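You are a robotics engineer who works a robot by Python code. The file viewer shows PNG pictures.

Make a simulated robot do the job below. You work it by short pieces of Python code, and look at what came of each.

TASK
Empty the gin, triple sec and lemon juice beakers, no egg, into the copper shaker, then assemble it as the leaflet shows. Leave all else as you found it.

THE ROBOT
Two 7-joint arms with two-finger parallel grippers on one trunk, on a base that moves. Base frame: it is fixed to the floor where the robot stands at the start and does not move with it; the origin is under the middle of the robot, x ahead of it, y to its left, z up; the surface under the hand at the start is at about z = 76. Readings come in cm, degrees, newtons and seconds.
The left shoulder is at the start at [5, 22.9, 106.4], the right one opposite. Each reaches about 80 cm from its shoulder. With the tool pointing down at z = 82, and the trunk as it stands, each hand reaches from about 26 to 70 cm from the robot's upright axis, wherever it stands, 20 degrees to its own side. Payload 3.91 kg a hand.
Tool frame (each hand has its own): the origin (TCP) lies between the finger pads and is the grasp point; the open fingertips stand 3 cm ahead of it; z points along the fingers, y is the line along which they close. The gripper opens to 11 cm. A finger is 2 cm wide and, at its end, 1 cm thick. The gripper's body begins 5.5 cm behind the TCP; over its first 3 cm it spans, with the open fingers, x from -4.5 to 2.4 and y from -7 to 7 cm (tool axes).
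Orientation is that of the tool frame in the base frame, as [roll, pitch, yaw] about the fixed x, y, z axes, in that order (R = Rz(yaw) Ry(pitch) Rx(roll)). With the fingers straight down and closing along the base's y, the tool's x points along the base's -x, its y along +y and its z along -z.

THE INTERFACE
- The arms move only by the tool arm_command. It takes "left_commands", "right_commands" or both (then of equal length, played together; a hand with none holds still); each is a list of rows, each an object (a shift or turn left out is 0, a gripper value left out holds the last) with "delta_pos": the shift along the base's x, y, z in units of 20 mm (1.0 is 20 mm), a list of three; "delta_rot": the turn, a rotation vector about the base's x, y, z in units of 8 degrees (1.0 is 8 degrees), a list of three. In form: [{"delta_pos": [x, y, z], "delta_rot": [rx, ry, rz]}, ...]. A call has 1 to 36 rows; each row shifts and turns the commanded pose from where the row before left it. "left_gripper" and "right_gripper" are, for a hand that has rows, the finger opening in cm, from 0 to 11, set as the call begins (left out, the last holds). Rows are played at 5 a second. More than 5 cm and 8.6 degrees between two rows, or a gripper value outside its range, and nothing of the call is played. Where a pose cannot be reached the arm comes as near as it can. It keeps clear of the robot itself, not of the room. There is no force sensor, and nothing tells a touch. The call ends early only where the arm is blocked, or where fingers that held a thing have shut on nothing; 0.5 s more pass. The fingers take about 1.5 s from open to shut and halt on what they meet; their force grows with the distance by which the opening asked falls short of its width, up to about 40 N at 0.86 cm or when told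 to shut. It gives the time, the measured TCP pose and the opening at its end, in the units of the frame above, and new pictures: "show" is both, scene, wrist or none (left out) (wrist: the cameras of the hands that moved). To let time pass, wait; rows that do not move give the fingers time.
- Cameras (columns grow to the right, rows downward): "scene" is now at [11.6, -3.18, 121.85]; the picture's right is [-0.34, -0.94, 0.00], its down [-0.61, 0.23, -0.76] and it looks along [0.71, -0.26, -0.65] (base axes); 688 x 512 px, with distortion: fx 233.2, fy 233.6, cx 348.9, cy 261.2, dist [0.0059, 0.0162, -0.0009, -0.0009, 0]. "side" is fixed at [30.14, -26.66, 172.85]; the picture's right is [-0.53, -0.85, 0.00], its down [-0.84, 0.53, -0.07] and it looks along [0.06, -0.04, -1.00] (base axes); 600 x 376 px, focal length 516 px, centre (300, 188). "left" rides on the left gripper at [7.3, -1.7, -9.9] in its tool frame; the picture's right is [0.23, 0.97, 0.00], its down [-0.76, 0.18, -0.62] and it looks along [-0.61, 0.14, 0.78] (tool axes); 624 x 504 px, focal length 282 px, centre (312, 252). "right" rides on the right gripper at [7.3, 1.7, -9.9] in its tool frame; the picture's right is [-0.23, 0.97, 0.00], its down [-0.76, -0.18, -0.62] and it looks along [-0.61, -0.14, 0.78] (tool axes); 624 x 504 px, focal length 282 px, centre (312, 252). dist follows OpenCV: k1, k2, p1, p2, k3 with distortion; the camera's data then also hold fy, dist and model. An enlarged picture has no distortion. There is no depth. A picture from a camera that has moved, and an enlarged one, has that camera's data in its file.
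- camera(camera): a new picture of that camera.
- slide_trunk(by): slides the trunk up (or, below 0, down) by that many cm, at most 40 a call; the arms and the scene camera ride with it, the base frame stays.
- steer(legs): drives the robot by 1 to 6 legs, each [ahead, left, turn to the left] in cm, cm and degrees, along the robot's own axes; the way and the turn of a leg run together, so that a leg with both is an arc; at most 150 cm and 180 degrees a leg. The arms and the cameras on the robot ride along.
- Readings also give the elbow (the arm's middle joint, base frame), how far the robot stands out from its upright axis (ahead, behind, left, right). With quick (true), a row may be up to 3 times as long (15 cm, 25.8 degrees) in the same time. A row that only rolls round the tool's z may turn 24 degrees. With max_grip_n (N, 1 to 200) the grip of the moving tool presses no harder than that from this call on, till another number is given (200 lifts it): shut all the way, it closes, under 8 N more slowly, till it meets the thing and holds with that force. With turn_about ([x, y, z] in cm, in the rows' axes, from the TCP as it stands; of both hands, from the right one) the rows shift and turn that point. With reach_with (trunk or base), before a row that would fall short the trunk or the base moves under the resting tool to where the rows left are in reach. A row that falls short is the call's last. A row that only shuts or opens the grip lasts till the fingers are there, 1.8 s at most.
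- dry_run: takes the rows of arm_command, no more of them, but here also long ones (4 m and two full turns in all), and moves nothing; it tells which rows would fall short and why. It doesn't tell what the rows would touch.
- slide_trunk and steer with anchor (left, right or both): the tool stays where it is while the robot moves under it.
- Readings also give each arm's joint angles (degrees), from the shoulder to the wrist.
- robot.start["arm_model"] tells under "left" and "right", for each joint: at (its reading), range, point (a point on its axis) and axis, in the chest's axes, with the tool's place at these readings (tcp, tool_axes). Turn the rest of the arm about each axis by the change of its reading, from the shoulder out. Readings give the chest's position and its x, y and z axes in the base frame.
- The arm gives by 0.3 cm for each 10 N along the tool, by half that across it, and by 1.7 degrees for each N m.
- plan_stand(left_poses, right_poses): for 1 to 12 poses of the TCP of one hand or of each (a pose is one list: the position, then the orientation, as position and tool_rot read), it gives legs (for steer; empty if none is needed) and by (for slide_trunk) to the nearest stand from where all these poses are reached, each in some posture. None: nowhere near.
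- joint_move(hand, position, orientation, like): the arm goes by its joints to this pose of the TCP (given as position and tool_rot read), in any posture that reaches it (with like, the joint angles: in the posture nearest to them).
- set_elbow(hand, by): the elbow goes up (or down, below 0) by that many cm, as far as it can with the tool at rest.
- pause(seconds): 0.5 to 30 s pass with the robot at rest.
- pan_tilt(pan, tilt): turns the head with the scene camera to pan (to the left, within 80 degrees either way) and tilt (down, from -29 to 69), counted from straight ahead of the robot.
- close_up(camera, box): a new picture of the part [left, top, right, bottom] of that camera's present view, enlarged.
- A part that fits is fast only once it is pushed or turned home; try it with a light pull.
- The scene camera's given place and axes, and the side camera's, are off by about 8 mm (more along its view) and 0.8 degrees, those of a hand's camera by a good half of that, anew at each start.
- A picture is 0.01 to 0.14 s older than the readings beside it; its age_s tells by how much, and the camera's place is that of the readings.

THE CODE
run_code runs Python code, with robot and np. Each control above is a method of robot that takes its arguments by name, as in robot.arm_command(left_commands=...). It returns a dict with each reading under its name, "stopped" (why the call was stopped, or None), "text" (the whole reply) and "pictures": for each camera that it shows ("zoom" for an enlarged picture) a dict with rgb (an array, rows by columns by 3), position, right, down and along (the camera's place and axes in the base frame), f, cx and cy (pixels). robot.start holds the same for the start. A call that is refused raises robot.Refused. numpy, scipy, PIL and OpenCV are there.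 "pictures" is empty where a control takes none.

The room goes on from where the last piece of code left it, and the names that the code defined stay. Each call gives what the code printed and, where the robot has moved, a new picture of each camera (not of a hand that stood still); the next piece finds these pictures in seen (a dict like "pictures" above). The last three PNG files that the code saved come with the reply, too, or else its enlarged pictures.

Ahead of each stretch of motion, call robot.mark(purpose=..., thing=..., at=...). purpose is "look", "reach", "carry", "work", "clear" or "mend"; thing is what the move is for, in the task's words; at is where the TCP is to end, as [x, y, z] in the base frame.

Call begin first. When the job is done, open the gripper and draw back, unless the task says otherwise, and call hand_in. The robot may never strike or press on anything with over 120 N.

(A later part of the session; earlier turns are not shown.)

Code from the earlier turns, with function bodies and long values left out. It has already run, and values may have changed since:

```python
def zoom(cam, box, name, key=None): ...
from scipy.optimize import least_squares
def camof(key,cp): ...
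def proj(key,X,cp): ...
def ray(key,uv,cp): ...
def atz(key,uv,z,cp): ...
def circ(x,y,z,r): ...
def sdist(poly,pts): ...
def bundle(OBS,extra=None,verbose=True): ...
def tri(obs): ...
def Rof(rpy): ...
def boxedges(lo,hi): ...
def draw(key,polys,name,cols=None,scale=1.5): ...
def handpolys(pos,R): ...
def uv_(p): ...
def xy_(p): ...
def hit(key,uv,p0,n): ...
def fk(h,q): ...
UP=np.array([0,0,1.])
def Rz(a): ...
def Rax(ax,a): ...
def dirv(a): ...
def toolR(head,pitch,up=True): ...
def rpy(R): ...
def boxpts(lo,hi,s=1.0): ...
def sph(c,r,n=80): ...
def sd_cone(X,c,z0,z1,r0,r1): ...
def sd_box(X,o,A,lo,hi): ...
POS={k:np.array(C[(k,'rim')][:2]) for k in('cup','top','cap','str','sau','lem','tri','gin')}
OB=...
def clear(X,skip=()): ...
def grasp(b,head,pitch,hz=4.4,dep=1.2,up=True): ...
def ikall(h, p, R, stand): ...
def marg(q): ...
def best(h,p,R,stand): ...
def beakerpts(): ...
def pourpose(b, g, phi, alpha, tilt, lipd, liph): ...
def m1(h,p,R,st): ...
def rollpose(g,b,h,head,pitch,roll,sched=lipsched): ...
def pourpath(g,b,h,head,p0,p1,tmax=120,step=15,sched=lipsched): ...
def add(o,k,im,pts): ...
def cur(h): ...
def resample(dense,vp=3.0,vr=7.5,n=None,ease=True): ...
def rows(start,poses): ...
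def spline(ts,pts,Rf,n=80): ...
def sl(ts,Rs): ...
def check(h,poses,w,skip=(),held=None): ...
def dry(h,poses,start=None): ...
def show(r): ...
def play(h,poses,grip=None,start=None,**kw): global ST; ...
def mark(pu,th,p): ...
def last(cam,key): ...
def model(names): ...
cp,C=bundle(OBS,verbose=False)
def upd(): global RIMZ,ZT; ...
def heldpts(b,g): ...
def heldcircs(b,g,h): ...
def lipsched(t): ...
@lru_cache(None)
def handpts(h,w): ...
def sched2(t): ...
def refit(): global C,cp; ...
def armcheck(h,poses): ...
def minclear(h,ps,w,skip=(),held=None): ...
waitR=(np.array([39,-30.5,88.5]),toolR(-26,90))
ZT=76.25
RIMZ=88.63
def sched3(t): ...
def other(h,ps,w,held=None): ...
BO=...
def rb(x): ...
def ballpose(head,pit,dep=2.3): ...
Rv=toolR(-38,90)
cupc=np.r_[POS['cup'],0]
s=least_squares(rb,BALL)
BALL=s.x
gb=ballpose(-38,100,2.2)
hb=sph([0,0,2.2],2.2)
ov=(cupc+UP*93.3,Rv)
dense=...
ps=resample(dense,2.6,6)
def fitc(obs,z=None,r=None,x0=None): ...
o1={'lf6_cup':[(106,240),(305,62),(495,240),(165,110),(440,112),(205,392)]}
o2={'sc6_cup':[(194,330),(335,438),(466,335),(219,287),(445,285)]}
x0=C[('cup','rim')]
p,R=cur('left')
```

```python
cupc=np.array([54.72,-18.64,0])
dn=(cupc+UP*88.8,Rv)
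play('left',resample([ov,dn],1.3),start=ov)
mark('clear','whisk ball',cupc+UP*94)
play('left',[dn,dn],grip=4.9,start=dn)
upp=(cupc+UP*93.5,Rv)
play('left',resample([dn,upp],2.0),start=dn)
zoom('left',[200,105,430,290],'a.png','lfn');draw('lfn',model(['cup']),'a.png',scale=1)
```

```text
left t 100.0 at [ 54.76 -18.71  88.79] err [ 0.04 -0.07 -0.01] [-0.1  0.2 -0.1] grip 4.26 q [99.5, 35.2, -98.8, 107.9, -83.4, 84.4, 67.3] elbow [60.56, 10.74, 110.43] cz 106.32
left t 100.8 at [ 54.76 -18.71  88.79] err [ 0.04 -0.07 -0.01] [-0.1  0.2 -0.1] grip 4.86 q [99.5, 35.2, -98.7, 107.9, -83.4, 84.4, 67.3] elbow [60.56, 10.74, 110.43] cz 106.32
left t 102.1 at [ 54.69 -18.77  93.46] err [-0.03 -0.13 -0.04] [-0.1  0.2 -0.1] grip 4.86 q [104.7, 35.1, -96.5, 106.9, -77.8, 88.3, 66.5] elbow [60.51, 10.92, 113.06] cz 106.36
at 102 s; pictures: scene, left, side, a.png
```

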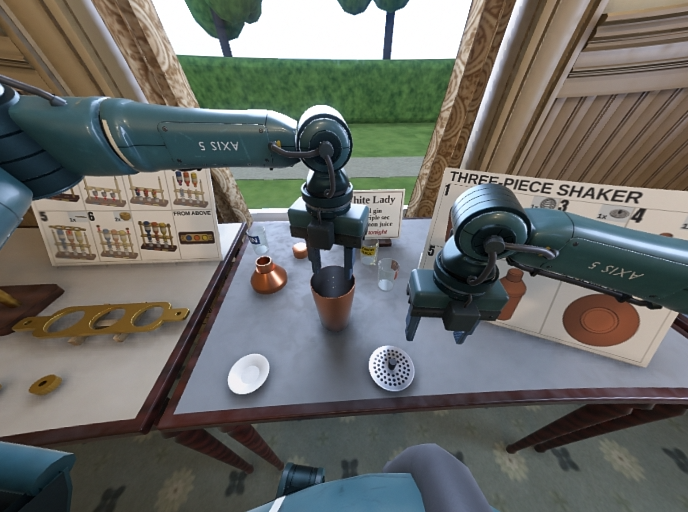

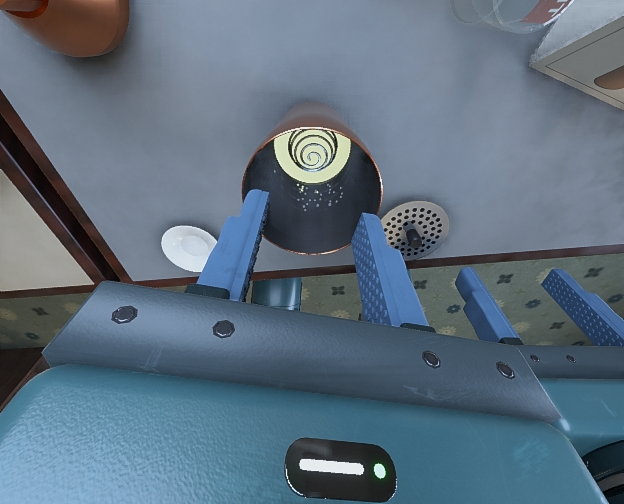

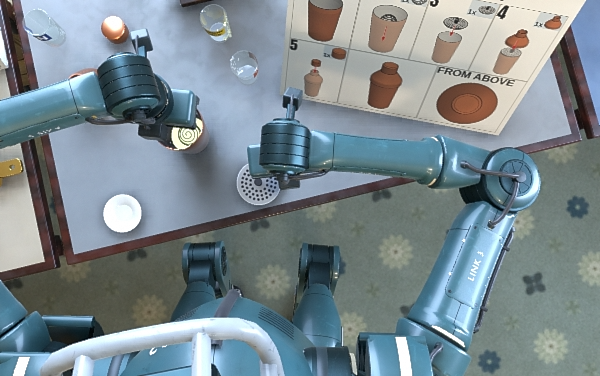

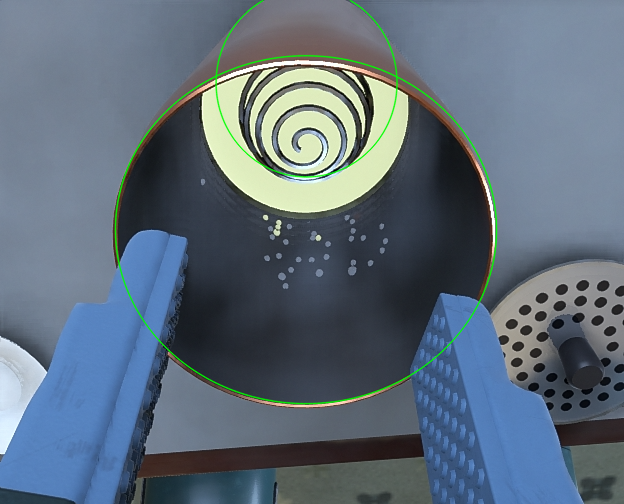

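```python
topc=np.r_[POS['top'],0]
hov=(topc+UP*88.3,Rv)
ps=resample(spline([0,.45,1],[upp[0],[63,-13,94],hov[0]],lambda t:Rv),3.2)
check('left',ps,6.0)
mark('reach','shaker top',topc+UP*84.2)
play('left',ps,grip=6.0,start=upp)
strc=np.r_[POS['str'],0];Rs=toolR(-26,90)
hovR=(strc+UP*83.6,Rs)
ps=resample(spline([0,.6,1],[waitR[0],strc+[-.2,-1,86.3],hovR[0]],lambda t:Rs),2.2)
check('right',ps,4.0)
mark('reach','strainer',strc+UP*80.4)
play('right',ps,grip=4.0)
zoom('right',[220,100,420,262],'a.png','rt7_str');draw('rt7_str',model(['str']),'b.png',scale=1)
zoom('left',[215,100,415,262],None,'lf7_top');draw('lf7_top',model(['top']),'c.png',scale=1)
```

```text
9 rows; clearance 2.0cup 2.2cup 2.3cup 2.7cup 4.8cup 6.1top 4.3top 2.9top 2.4top
left t 104.4 at [72.21 -6.98 88.37] err [0.13 0.02 0.07] [-0.2  0.3 -0.1] grip 5.99 q [98.4, 53.3, -100.5, 89.6, -84.7, 86.3, 31.1] elbow [59.59, 20.16, 109.07] cz 106.36
6 rows; clearance 6.4str 6.0str 5.2str 3.7str 2.4str 1.7str
right t 106.0 at [ 40.43 -24.65  83.44] err [ 0.01  0.01 -0.16] [-0.2 -0.   0.2] grip 4.05 q [75.8, 19.8, -84.0, 115.7, -101.8, 96.9, 86.7] elbow [24.05, -49.74, 99.03] cz 106.36
at 106 s; pictures: scene, right, left, side, a.png, b.png, c.png
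```

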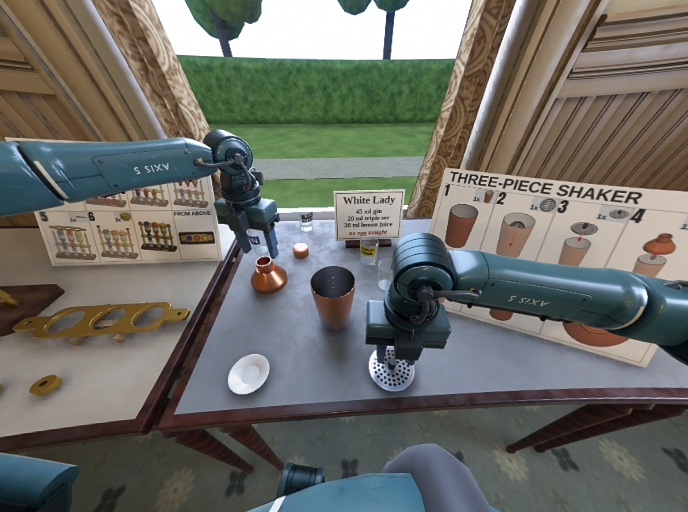

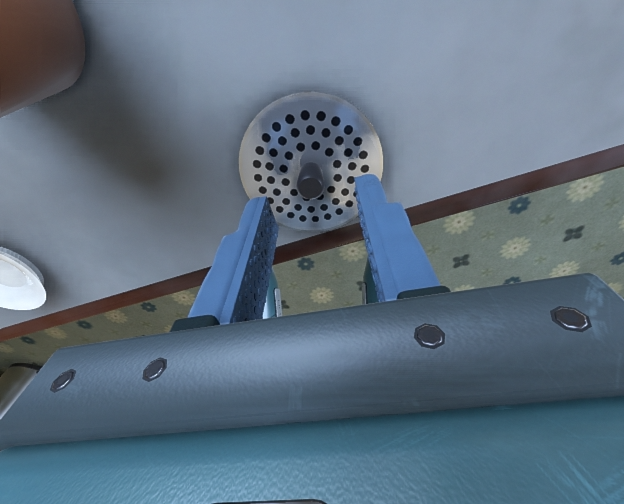

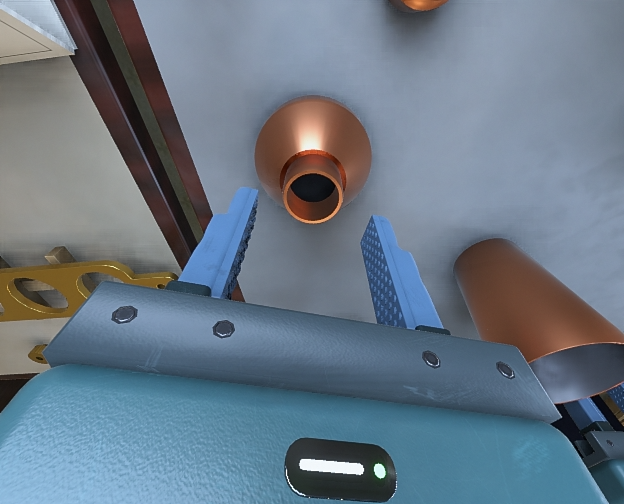

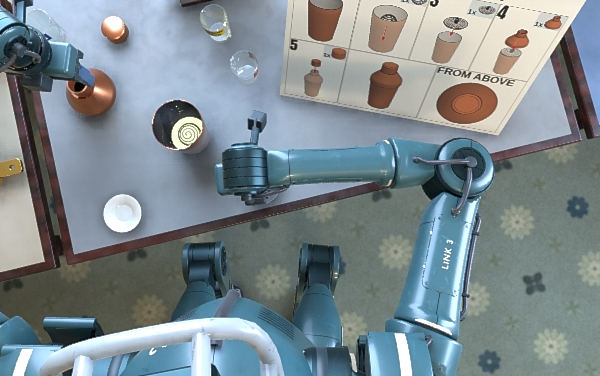

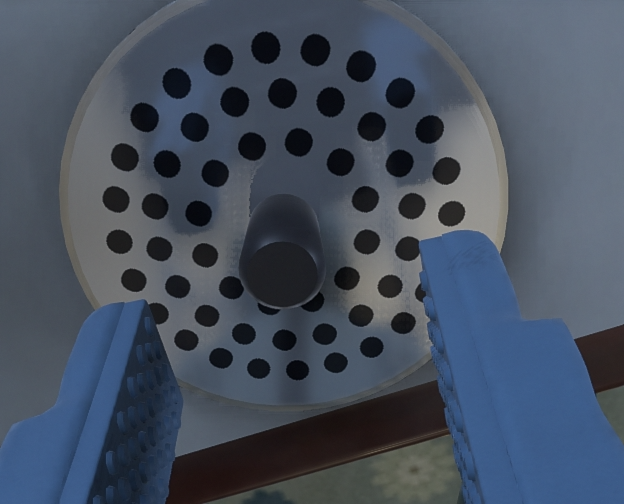

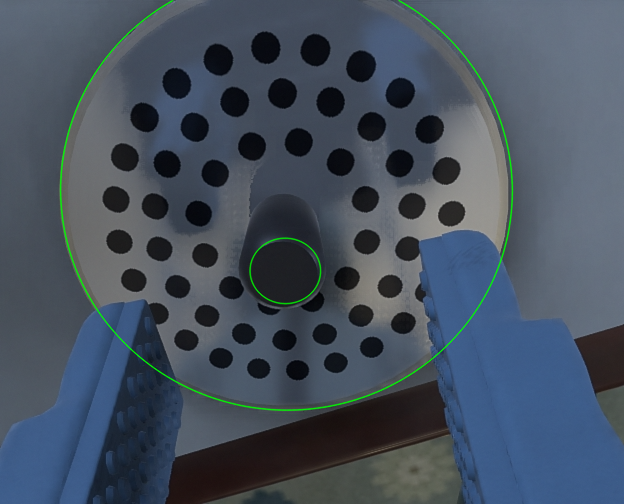

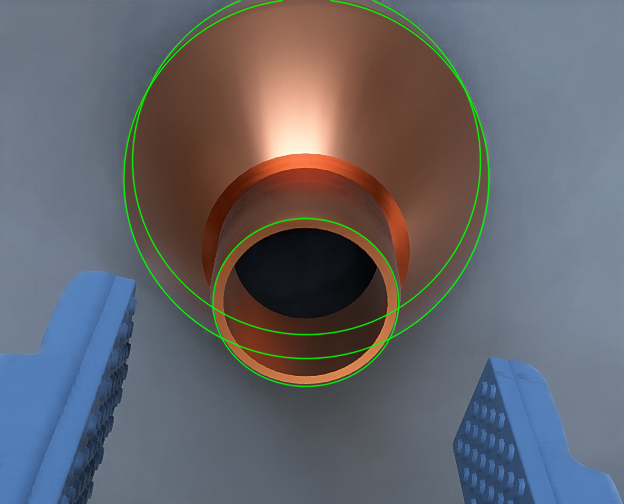

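```python
print(fitc({'rt7_str':[(59,195),(509,195),(283,409),(100,68),(465,65)]},r=4.17,x0=C[('str','rim')]))
print(fitc({'lf7_top':[(202,250),(410,250),(305,153)]},x0=[*POS['top'],81,2.2],r=2.26))
gs=(strc+[-.02,.04,80.45],Rs)
play('right',resample([hovR,gs],1.4),start=hovR,grip=3.0)
play('right',[gs],grip=0,start=gs,max_grip_n=20)
gS=cur('right')
zoom('right',[195,100,435,294],'a.png','rt8_str')
zoom('scene',[357,342,427,394],'b.png','sc8_str')
```

```text
(array([ 40.38, -24.59,  76.89,   4.17]), array([ 0.9,  0.7, -0.7, -0.6, -0.4]))
(array([72.09, -7.02, 80.85,  2.26]), array([ 0.,  0., -0.]))
right t 107.3 at [ 40.31 -24.61  80.33] err [-0.09  0.01 -0.12] [-0.2 -0.   0.2] grip 3.03 q [72.9, 20.1, -87.0, 114.7, -106.1, 94.2, 85.8] elbow [23.7, -49.43, 97.73] cz 106.36
right t 108.5 at [ 40.32 -24.62  80.33] err [-0.08  0.   -0.12] [-0.1 -0.2 -0.1] grip 1.35 q [72.8, 20.1, -86.9, 114.7, -106.1, 94.2, 86.1] elbow [23.7, -49.43, 97.73] cz 106.36
at 109 s; pictures: scene, right, side, a.png, b.png
```

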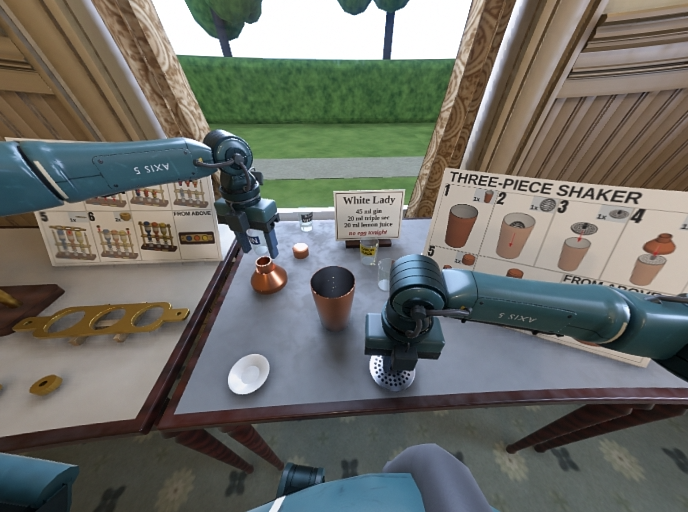

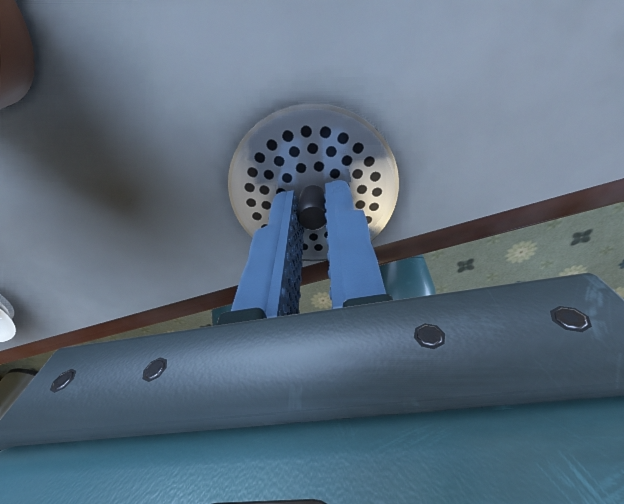

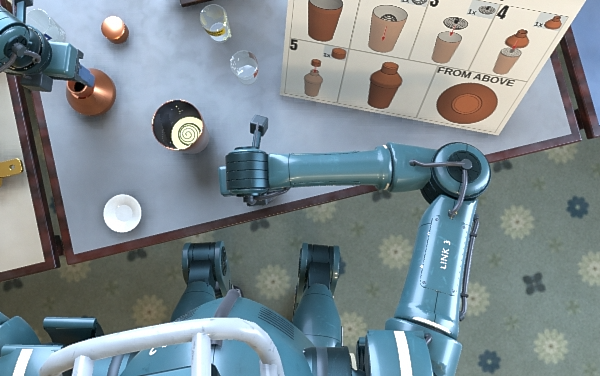

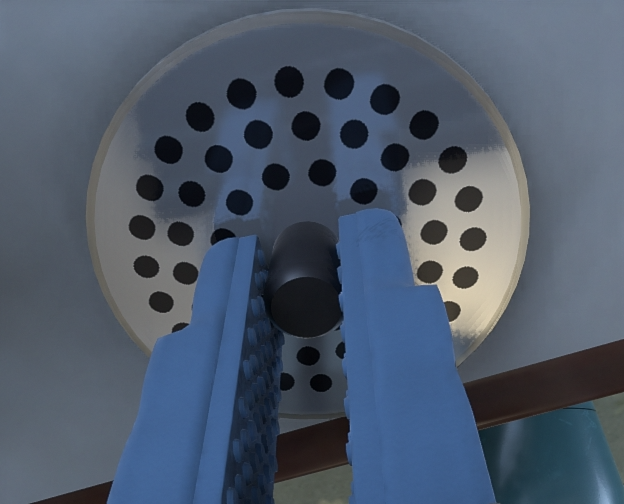

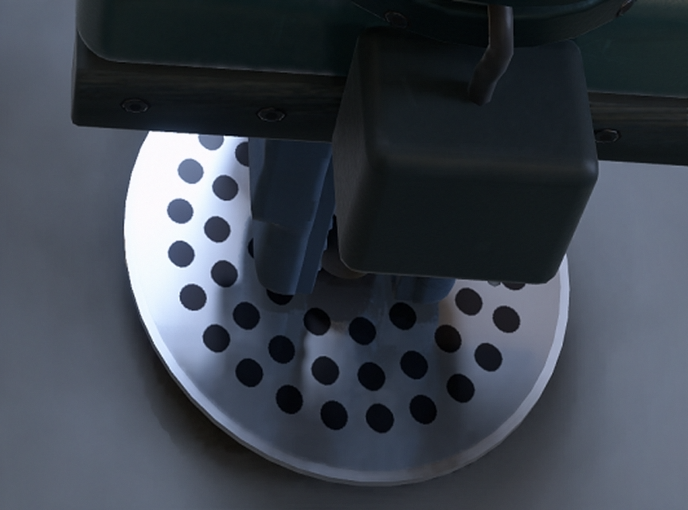

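```python
hs=np.vstack([circ(0,0,4.15,4.2)[::8],circ(0,0,3.4,4.2)[::8]])
ovR=(cupc+UP*93.8,Rs)
dense=spline([0,.3,.55,.85,1],[gs[0],gs[0]+[1.2,.5,9],[46,-22.3,94.8],cupc+[-.8,-.35,95.2],ovR[0]],lambda t:Rs)
ps=resample(dense,2.4)
check('right',ps,1.4,('str',),hs);other('right',ps,1.4,hs);armcheck('right',ps)
r=robot.dry_run(right_commands=rows(gs,ps));print(r['text'])
if 'every row is in reach' in r['text']:
    mark('carry','strainer',cupc+UP*92.3)
    play('right',ps,start=gs)
    zoom('right',[195,80,435,274],'a.png','rt9_str')
    zoom('scene',[298,250,370,312],'b.png','sc9_str')
    zoom('left',[490,300,624,420],'c.png','lf9_str')
```

```text
14 rows; clearance 0.8tab 2.5tab 4.7tab 6.3cup 5.9cup 4.8cup 3.5cup 2.5cup 2.1cup 2.3cup 2.3cup 2.4cup 1.8cup 1.0cup
to other hand 8.8
forearm (np.float64(11.100000000000001), 'cup')
every row is in reach
right t 111.7 at [ 54.68 -18.68  93.63] err [-0.04 -0.04 -0.17] [-0.1 -0.3 -0. ] grip 1.35 q [94.1, -5.9, -83.1, 74.7, -88.1, 97.4, 73.5] elbow [33.23, -39.21, 108.89] cz 106.4
at 112 s; pictures: scene, right, side, a.png, b.png, c.png
```

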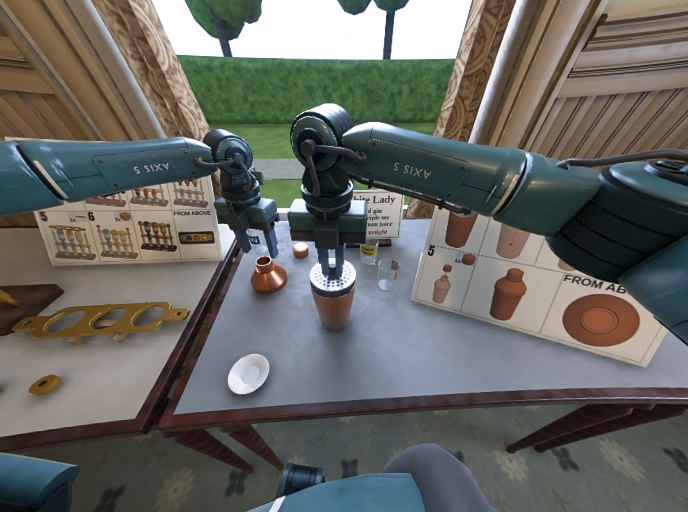

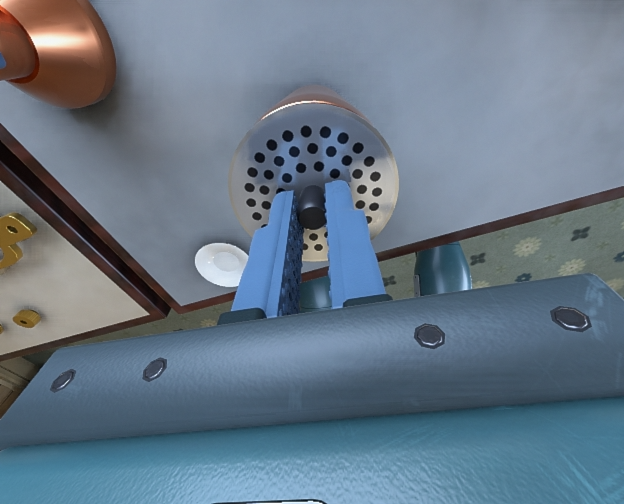

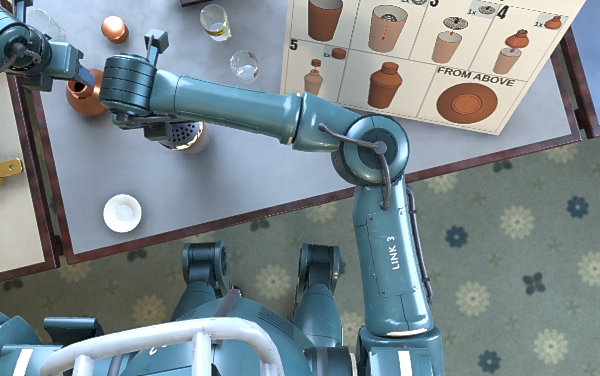

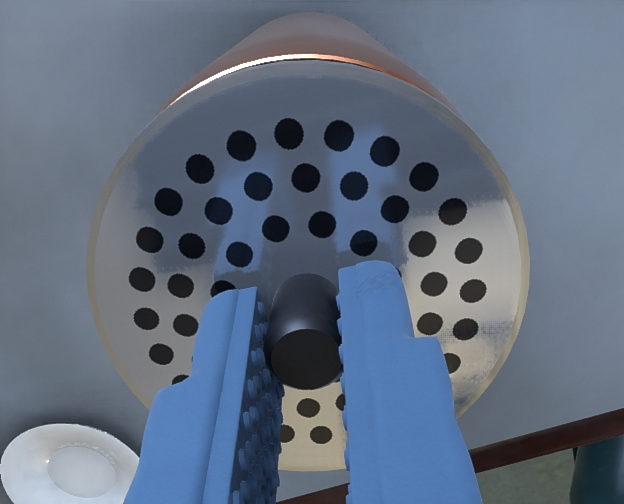

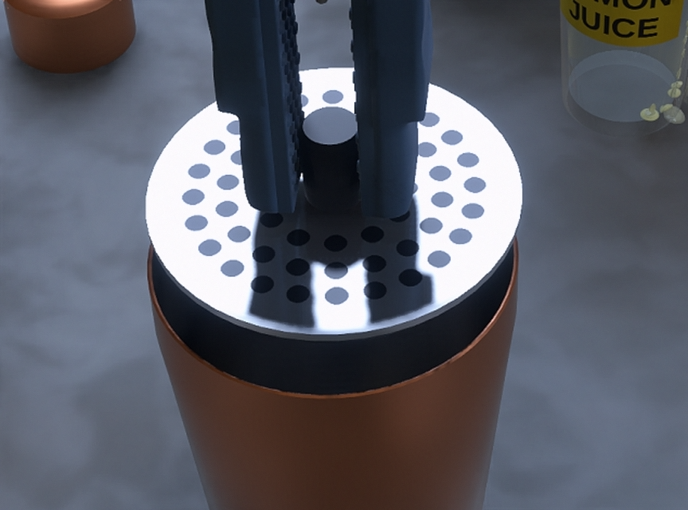

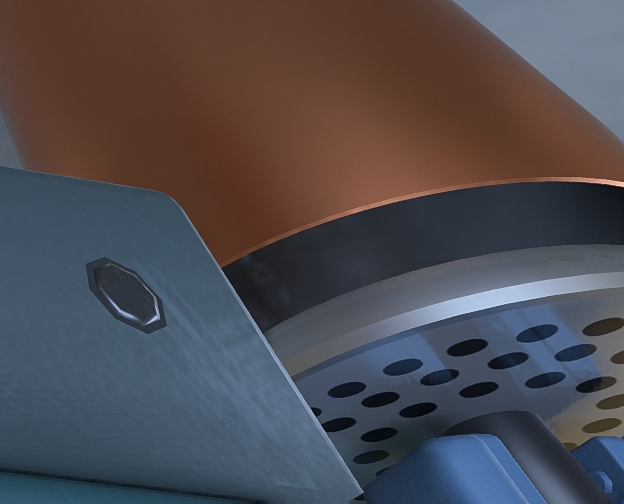

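```python
oc={'rt9_str':[(305,54),(185,91),(425,78),(240,64)],'sc9_str':[(147,270),(335,399),(519,262),(215,374),(455,367)],'lf9_str':[(230,262),(400,197),(550,177),(620,182)]}
os_={'rt9_str':[(87,262),(529,260),(305,60),(310,472),(135,135),(485,140)],'sc9_str':[(146,203),(523,195),(335,335),(335,67)],'lf9_str':[(300,372),(450,313),(620,286)]}
a=fitc(oc,x0=x0);b=fitc(os_,x0=[54.7,-18.7,90.2,4.17]);print(a,b,b[0]-a[0])
for ks in(['rt9_str','sc9_str'],['lf9_str','sc9_str']):
    a=fitc({k:oc[k] for k in ks},x0=x0);b=fitc({k:os_[k] for k in ks},x0=[54.7,-18.7,90.2,4.17]);print(ks,a[0],b[0]-a[0])
```

```text
(array([ 54.55, -18.72,  88.63,   4.27]), array([-3. ,  1.6,  4. , -0.5, -0.3, -0.7, -4.7,  1.4,  2.3, -2.6,  0.7,
        0.9,  0.2])) (array([ 54.79, -18.84,  90.35,   4.18]), array([-0.5, -2.4,  0.2,  1. ,  1.7, -0. , -1.4,  0.9,  2. , -0.1, -2.8,
        1.9, -0.3])) [ 0.24 -0.12  1.72 -0.09]
['rt9_str', 'sc9_str'] [ 54.58 -18.71  88.55   4.25] [ 0.21 -0.12  1.77 -0.06]
['lf9_str', 'sc9_str'] [ 54.54 -18.7   88.61   4.25] [ 0.22 -0.16  1.73 -0.06]
at 112 s; pictures: none, as the robot has not moved
```

```python
def relfit(A,rA,B,rB,xA,dz,sig=.15):
    ks=sorted(set(A)|set(B))
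    def f(x,rep=False):
        o=[]
        for i,k in enumerate(ks):
            sh=x[6+3*i:9+3*i]
            if k in A:o.append(sdist(proj(k,circ(*(x[:3]+sh),rA),cp),A[k]))
            if k in B:o.append(sdist(proj(k,circ(*(x[:3]+x[3:6]+sh),rB),cp),B[k]))
        if rep: print([q.round(1).tolist() for q in o])
        return np.r_[np.concatenate(o)/1.2,x[6:]/sig]
    s=least_squares(f,np.r_[xA,0,0,dz,np.zeros(3*len(ks))]);f(s.x,True)
    sd=np.sqrt(np.diag(np.linalg.inv(s.jac.T@s.jac)))
    print('A',s.x[:3].round(2),'B-A',s.x[3:6].round(2),'+-',sd[3:6].round(2),'shifts',s.x[6:].round(2));return s.x,ks
x,ks=relfit(oc,4.22,os_,4.17,[54.67,-18.68,88.6],1.7)
for i,(k,n) in enumerate(zip(ks,'abc')):
    sh=x[6+3*i:9+3*i];draw(k,[circ(*(x[:3]+sh),4.22),circ(*(x[:3]+x[3:6]+sh),4.17)],n+'.png',scale=1.3)
```

```text
[[-1.0, 0.7, 0.2, -0.7], [-1.2, 2.4, -0.7], [-3.0, 1.5, 4.7, -0.6], [-1.1, -2.2, -0.6, 1.4, 0.8, -0.3], [1.2, -1.3, -2.7, 1.0, 2.4], [-1.8, 1.2, -0.0, 1.6]]
A [ 54.5  -18.75  88.63] B-A [ 0.21 -0.11  1.74] +- [0.02 0.02 0.02] shifts [-0.05 -0.09 -0.08  0.11  0.01  0.02 -0.05  0.08  0.06]
at 112 s; pictures: a.png, b.png, c.png
```

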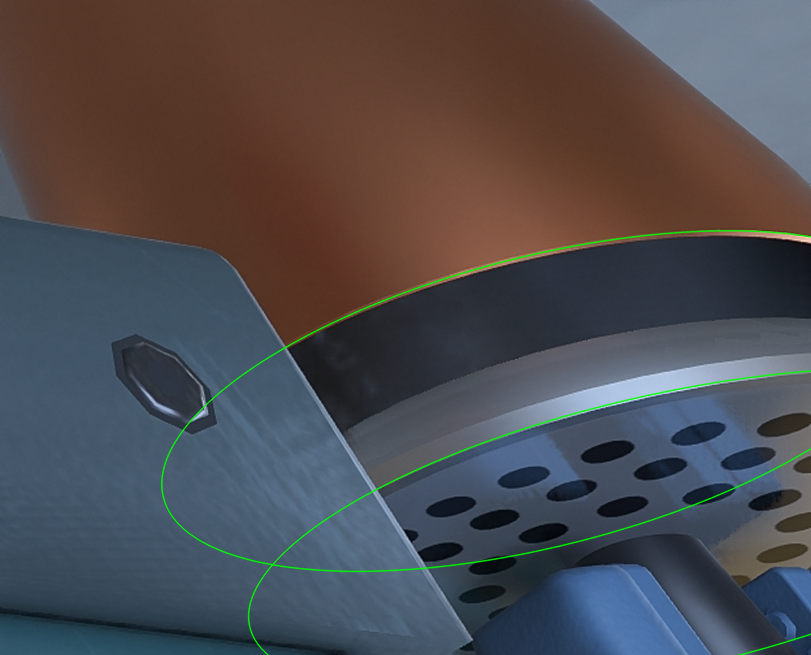

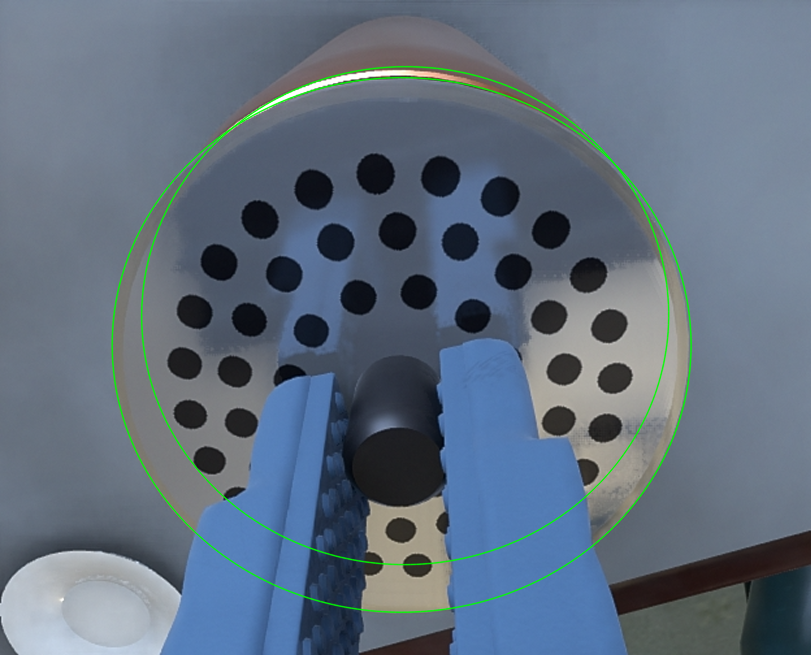

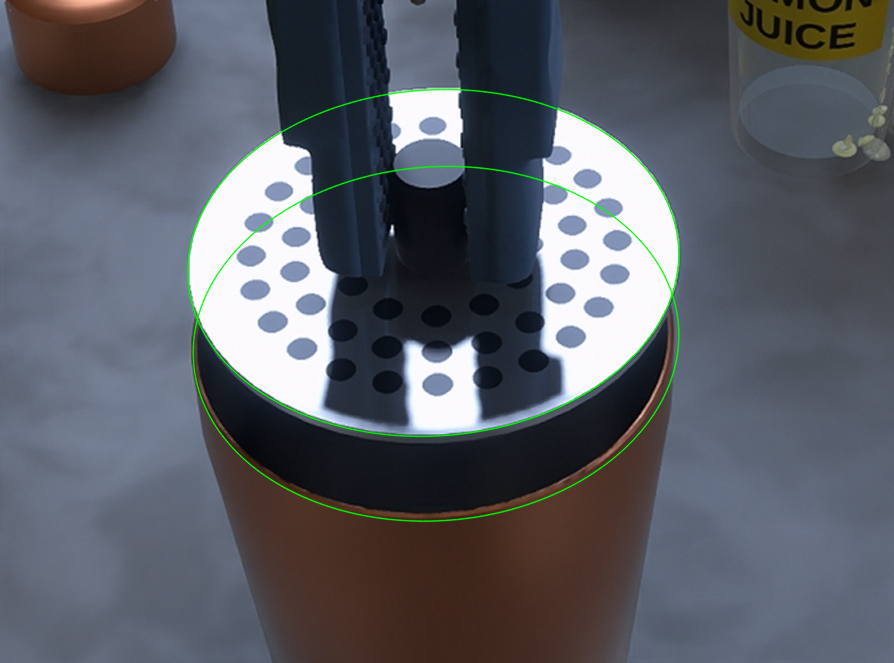

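```python
d=np.array([-.19,.09,0])
ps=[(ovR[0]+d+UP*z,Rs) for z in(-.4,-.85,-1.25,-1.55)]
play('right',ps,start=ovR);cmdR=ps[-1]
zoom('right',[195,80,435,274],'a.png','rt10_str')
zoom('scene',[298,250,370,312],'b.png','sc10_str')
zoom('left',[490,300,624,420],'c.png','lf10_str')
```

```text
right t 112.8 at [ 54.44 -18.66  92.05] err [-0.09 -0.11 -0.2 ] [-0.1 -0.2 -0.1] grip 1.35 q [92.6, -5.4, -84.3, 75.9, -89.0, 96.0, 74.2] elbow [32.75, -39.29, 108.12] cz 106.4
at 113 s; pictures: scene, right, side, a.png, b.png, c.png
```

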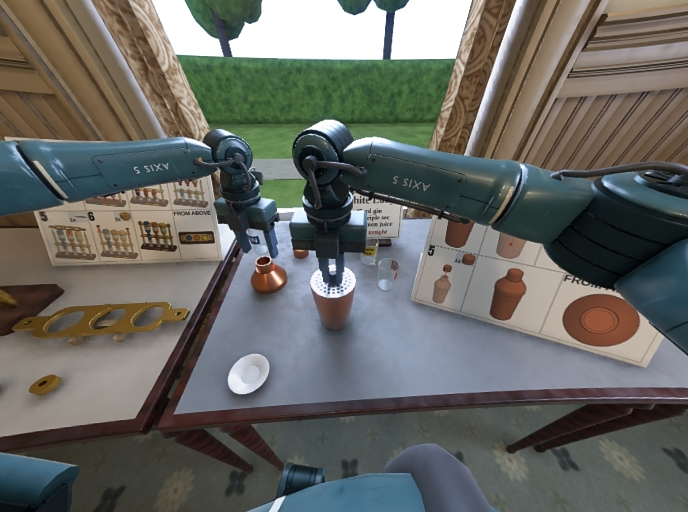

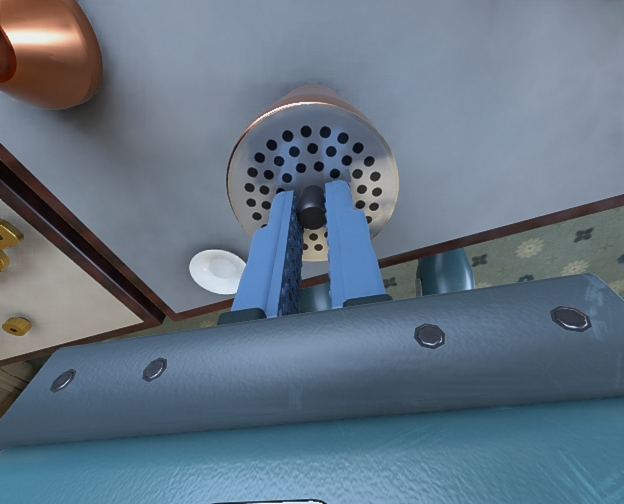

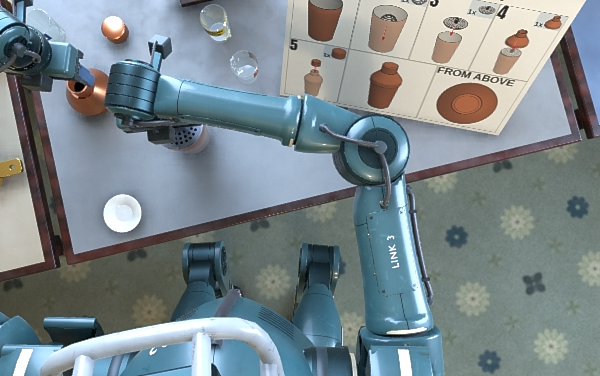

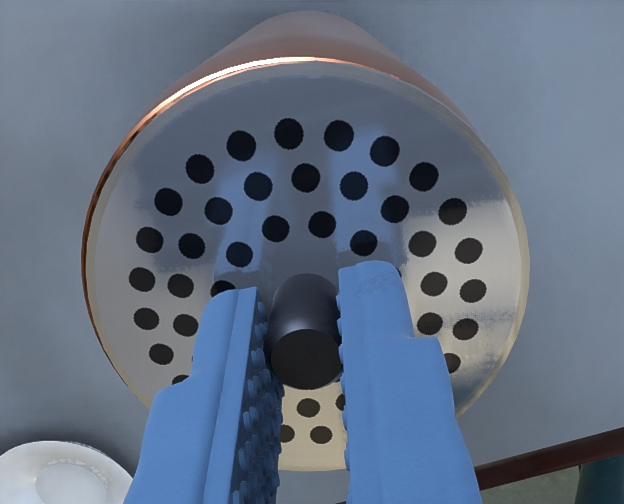

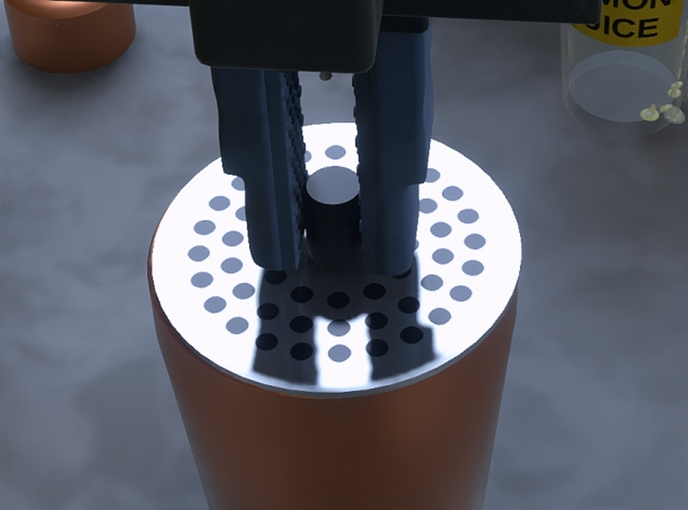

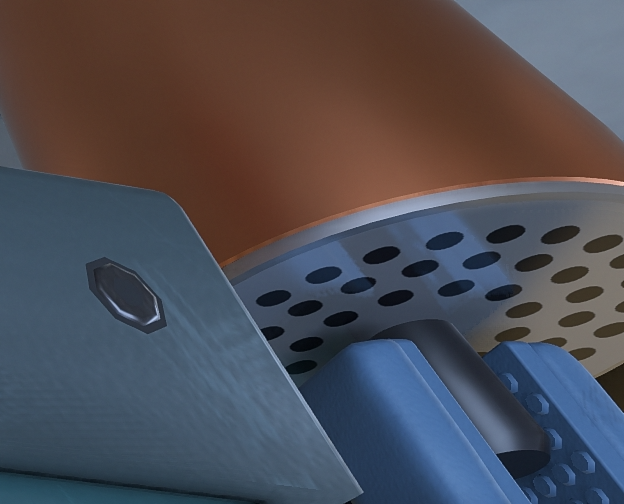

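```python
mark('work','strainer',cmdR[0]-UP*.35)
ps=[(cmdR[0]-Rs[:,1]*.07+UP*z,Rs) for z in(-.1,-.35)]
play('right',ps,start=cmdR);cmdR=ps[-1]
zoom('right',[195,80,435,274],'a.png','rt11_str')
zoom('scene',[298,250,370,312],'b.png','sc11_str')
zoom('left',[490,300,624,420],'c.png','lf11_str')
```

```text
right t 113.3 at [ 54.55 -18.57  92.1 ] err [-0.01 -0.08  0.2 ] [-0.  -0.3 -0.1] grip 1.35 q [92.6, -5.6, -84.3, 75.8, -89.1, 96.0, 74.2] elbow [32.82, -39.31, 108.01] cz 106.41
at 113 s; pictures: scene, side, a.png, b.png, c.png
```

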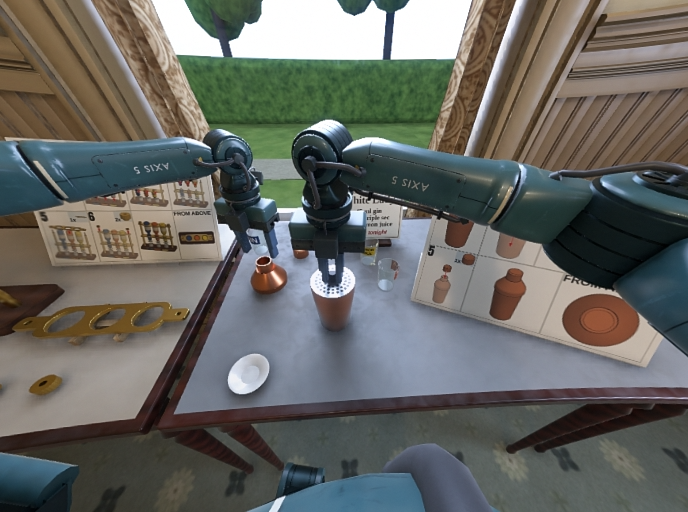

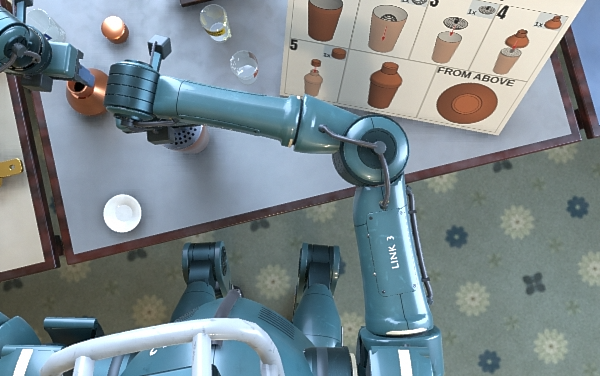

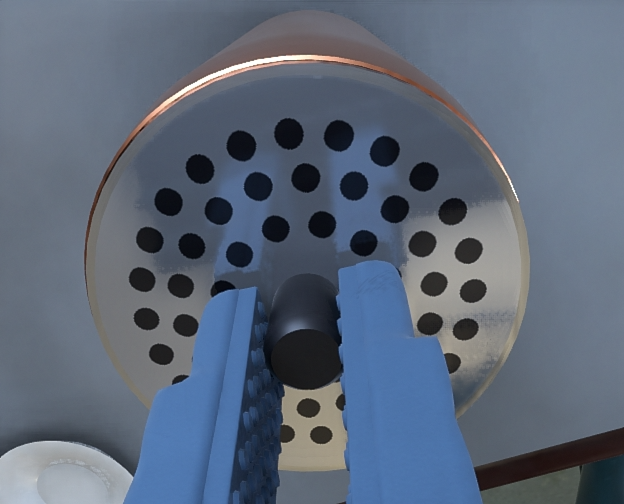

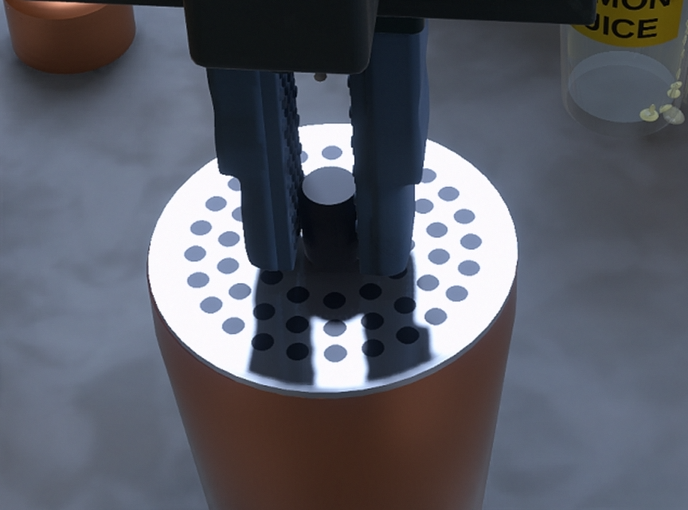

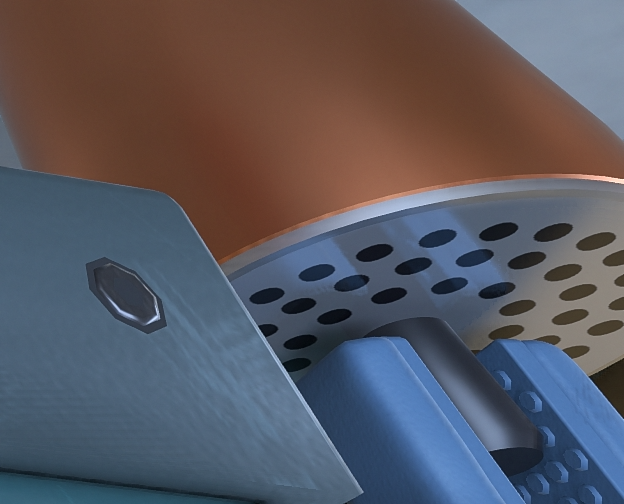

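```python
park=(np.array([44.5,-36,97.]),Rs)
mark('clear','strainer',park[0])
c1=(cmdR[0]+UP*.3,Rs)
play('right',[c1,c1,c1],start=cmdR,grip=4.0)
OB['cup']=lambda X:np.minimum(sd_cone(X,POS['cup'],ZT,RIMZ+.3,3.2,4.3),sd_cone(X,POS['cup'],ZT,RIMZ+2.4,.8,.8))
OB.pop('str');OB['sau']=lambda X:sd_cone(X,POS['sau'],ZT,77.5,3.5,3.5)
ps=resample(spline([0,.3,1],[c1[0],c1[0]+[-.3,0,3.5],park[0]],lambda t:Rs),3.0)
check('right',ps,4.0);armcheck('right',ps)
play('right',ps,start=c1)
gp=(topc+[0,0,84.15],Rv)
mark('reach','shaker top',gp[0])
play('left',resample([hov,gp],1.5),start=hov)
play('left',[gp],start=gp,grip=0,max_grip_n=40)
gP=cur('left')
zoom('left',[195,85,435,279],'a.png','lf12_top')
zoom('scene',[298,250,370,312],'b.png','sc12_str')
zoom('side',[130,95,230,158],'c.png','sd12_str')
```

```text
right t 114.0 at [ 54.55 -18.69  92.09] err [-0.01 -0.2  -0.11] [-0.  -0.3 -0.1] grip 4.03 q [92.6, -5.5, -84.4, 75.9, -89.2, 95.9, 74.3] elbow [32.78, -39.17, 107.95] cz 106.39
10 rows; clearance 1.1cup 1.8cup 2.3cup 3.0cup 4.9cup 6.2cup 8.3cup 10.7cup 12.1lea 11.9lea
forearm (np.float64(15.899999999999999), 'cup')
right t 116.4 at [ 44.4 -36.1  97. ] err [-0.1 -0.1  0. ] [-0.3 -0.3 -0.2] grip 4.03 q [96.9, 29.5, -81.2, 101.3, -81.9, 100.6, 65.6] elbow [20.41, -53.19, 110.18] cz 106.5
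left t 117.7 at [72.03 -6.93 84.13] err [-0.05  0.07 -0.02] [-0.2  0.3 -0.1] grip 5.99 q [94.0, 53.2, -101.6, 89.6, -87.3, 81.6, 31.5] elbow [60.0, 19.94, 107.69] cz 106.5
left t 118.5 at [72.02 -6.93 84.14] err [-0.06  0.07 -0.01] [-0.2  0.3 -0.1] grip 3.67 q [94.0, 53.2, -101.6, 89.7, -87.3, 81.6, 31.5] elbow [60.0, 19.94, 107.69] cz 106.5
at 119 s; pictures: scene, right, left, side, a.png, b.png, c.png
```

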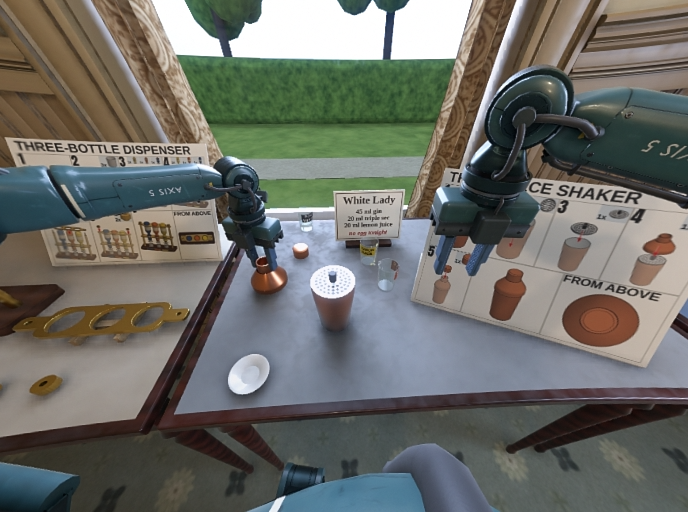

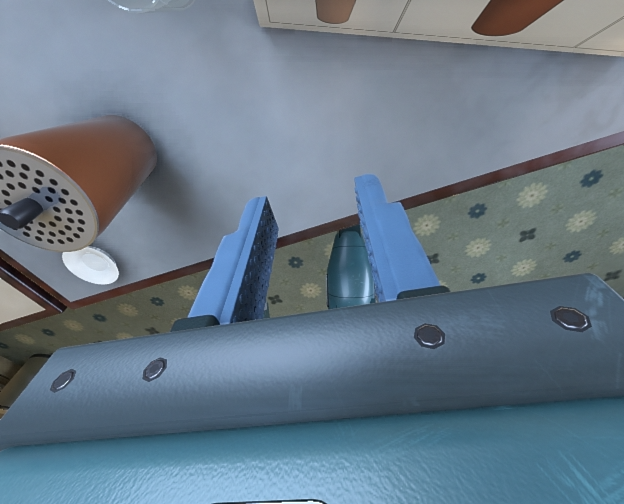

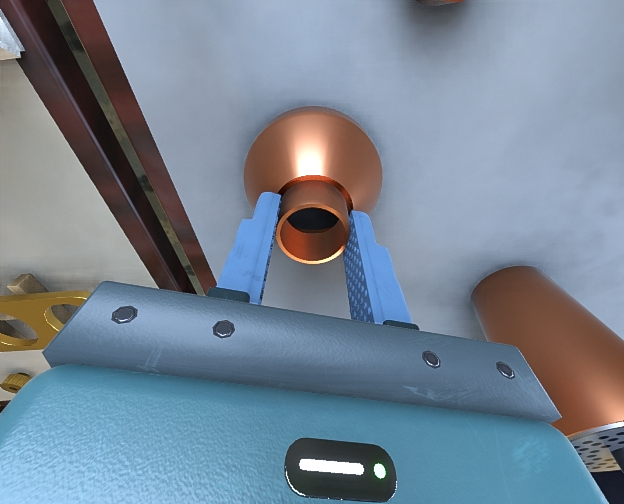

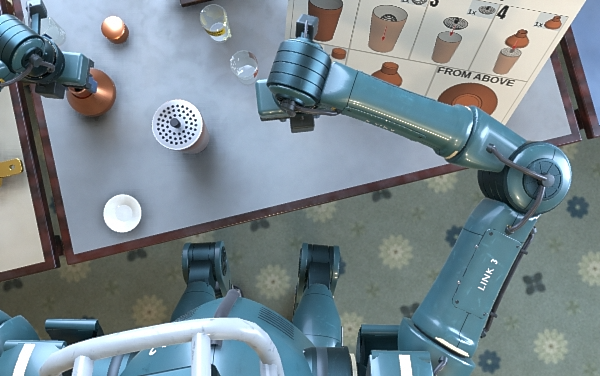

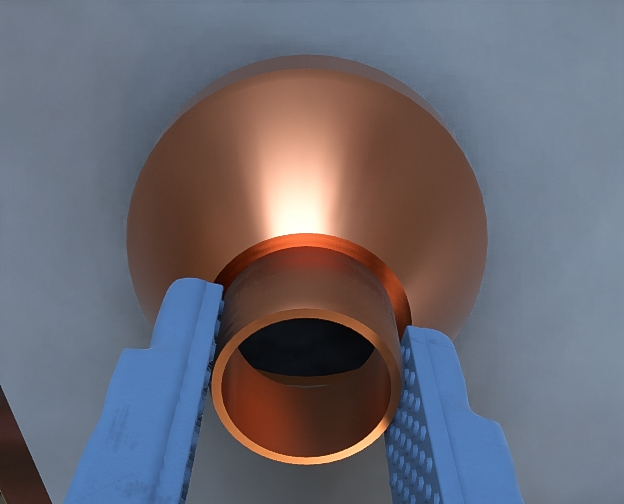

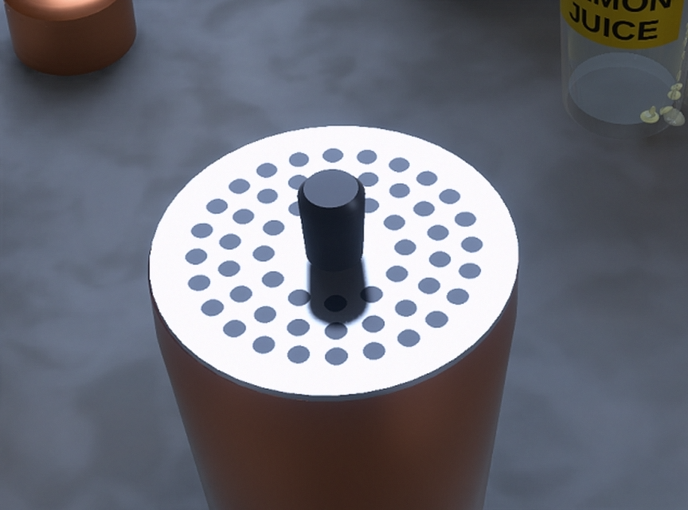

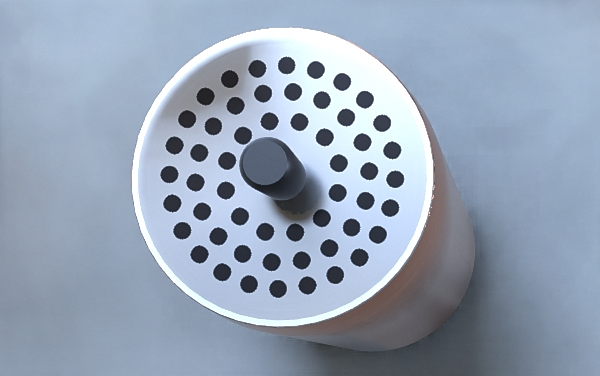

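```python
def intool(h,x): p,R=cur(h);return ((np.array(x[:3])-p)@R).round(2)
f1=fitc({'lf12_top':[(126,235),(488,235),(305,69),(160,138),(452,135)]},r=4.48,x0=C[('top','sk')])
f2=fitc({'lf12_top':[(211,385),(402,385),(306,308),(306,464)]},r=1.83,x0=C[('top','rim')])
print(f1,intool('left',f1[0]),f2,intool('left',f2[0]))
ht=np.vstack([circ(0,0,7.9,4.5)[::6],circ(0,0,6.6,4.5)[::8]])
ovT=(cupc+[-.03,-.02,97.7],Rv)
dense=spline([0,.2,.55,.82,.88,1],[gp[0],gp[0]+[-1,-.7,7.5],[64,-12.4,100],cupc+[.6,.4,100.6],ovT[0]+UP*2.2,ovT[0]],lambda t:Rv,n=120)
ps=resample(dense,2.4)
check('left',ps,3.7,('top',),ht);other('left',ps,3.7,ht)
r=robot.dry_run(left_commands=rows(gp,ps));print(r['text'])
if 'every row is in reach' in r['text'] and minclear('left',ps[1:-1],3.7,('top',),ht)>1.2:
    mark('carry','shaker top',cupc+UP*95.6)
    play('left',ps,start=gp)
    zoom('left',[195,85,435,279],'a.png','lf13')
    zoom('scene',[290,240,378,314],'b.png','sc13')
    zoom('right',[0,125,170,275],'c.png','rt13')
    zoom('side',[130,95,230,158],None,'sd13')
```

```text
(array([72.22, -7.11, 77.62,  4.48]), array([-0.2, -0.4, -0.8,  0.6,  0.8])) [ 0.28 -0.02  6.52] (array([72.11, -7.07, 83.03,  1.83]), array([ 0.3,  0.3, -0.4, -0.4])) [0.16 0.05 1.11]
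16 rows; clearance 0.8tab 2.6tab 5.0tab 7.2gin 8.3gin 8.8cup 7.2cup 5.7cup 4.4cup 3.4cup 2.4cup 1.5cup 2.0cup 3.4cup 1.7cup 0.9cup
to other hand 8.4
every row is in reach
left t 122.2 at [ 54.7  -18.65  97.67] err [ 0.01  0.01 -0.03] [-0.2  0.3 -0.1] grip 3.64 q [108.1, 34.7, -93.6, 104.9, -73.7, 92.6, 65.6] elbow [59.95, 11.0, 114.7] cz 106.54
at 122 s; pictures: scene, left, side, a.png, b.png, c.png
```

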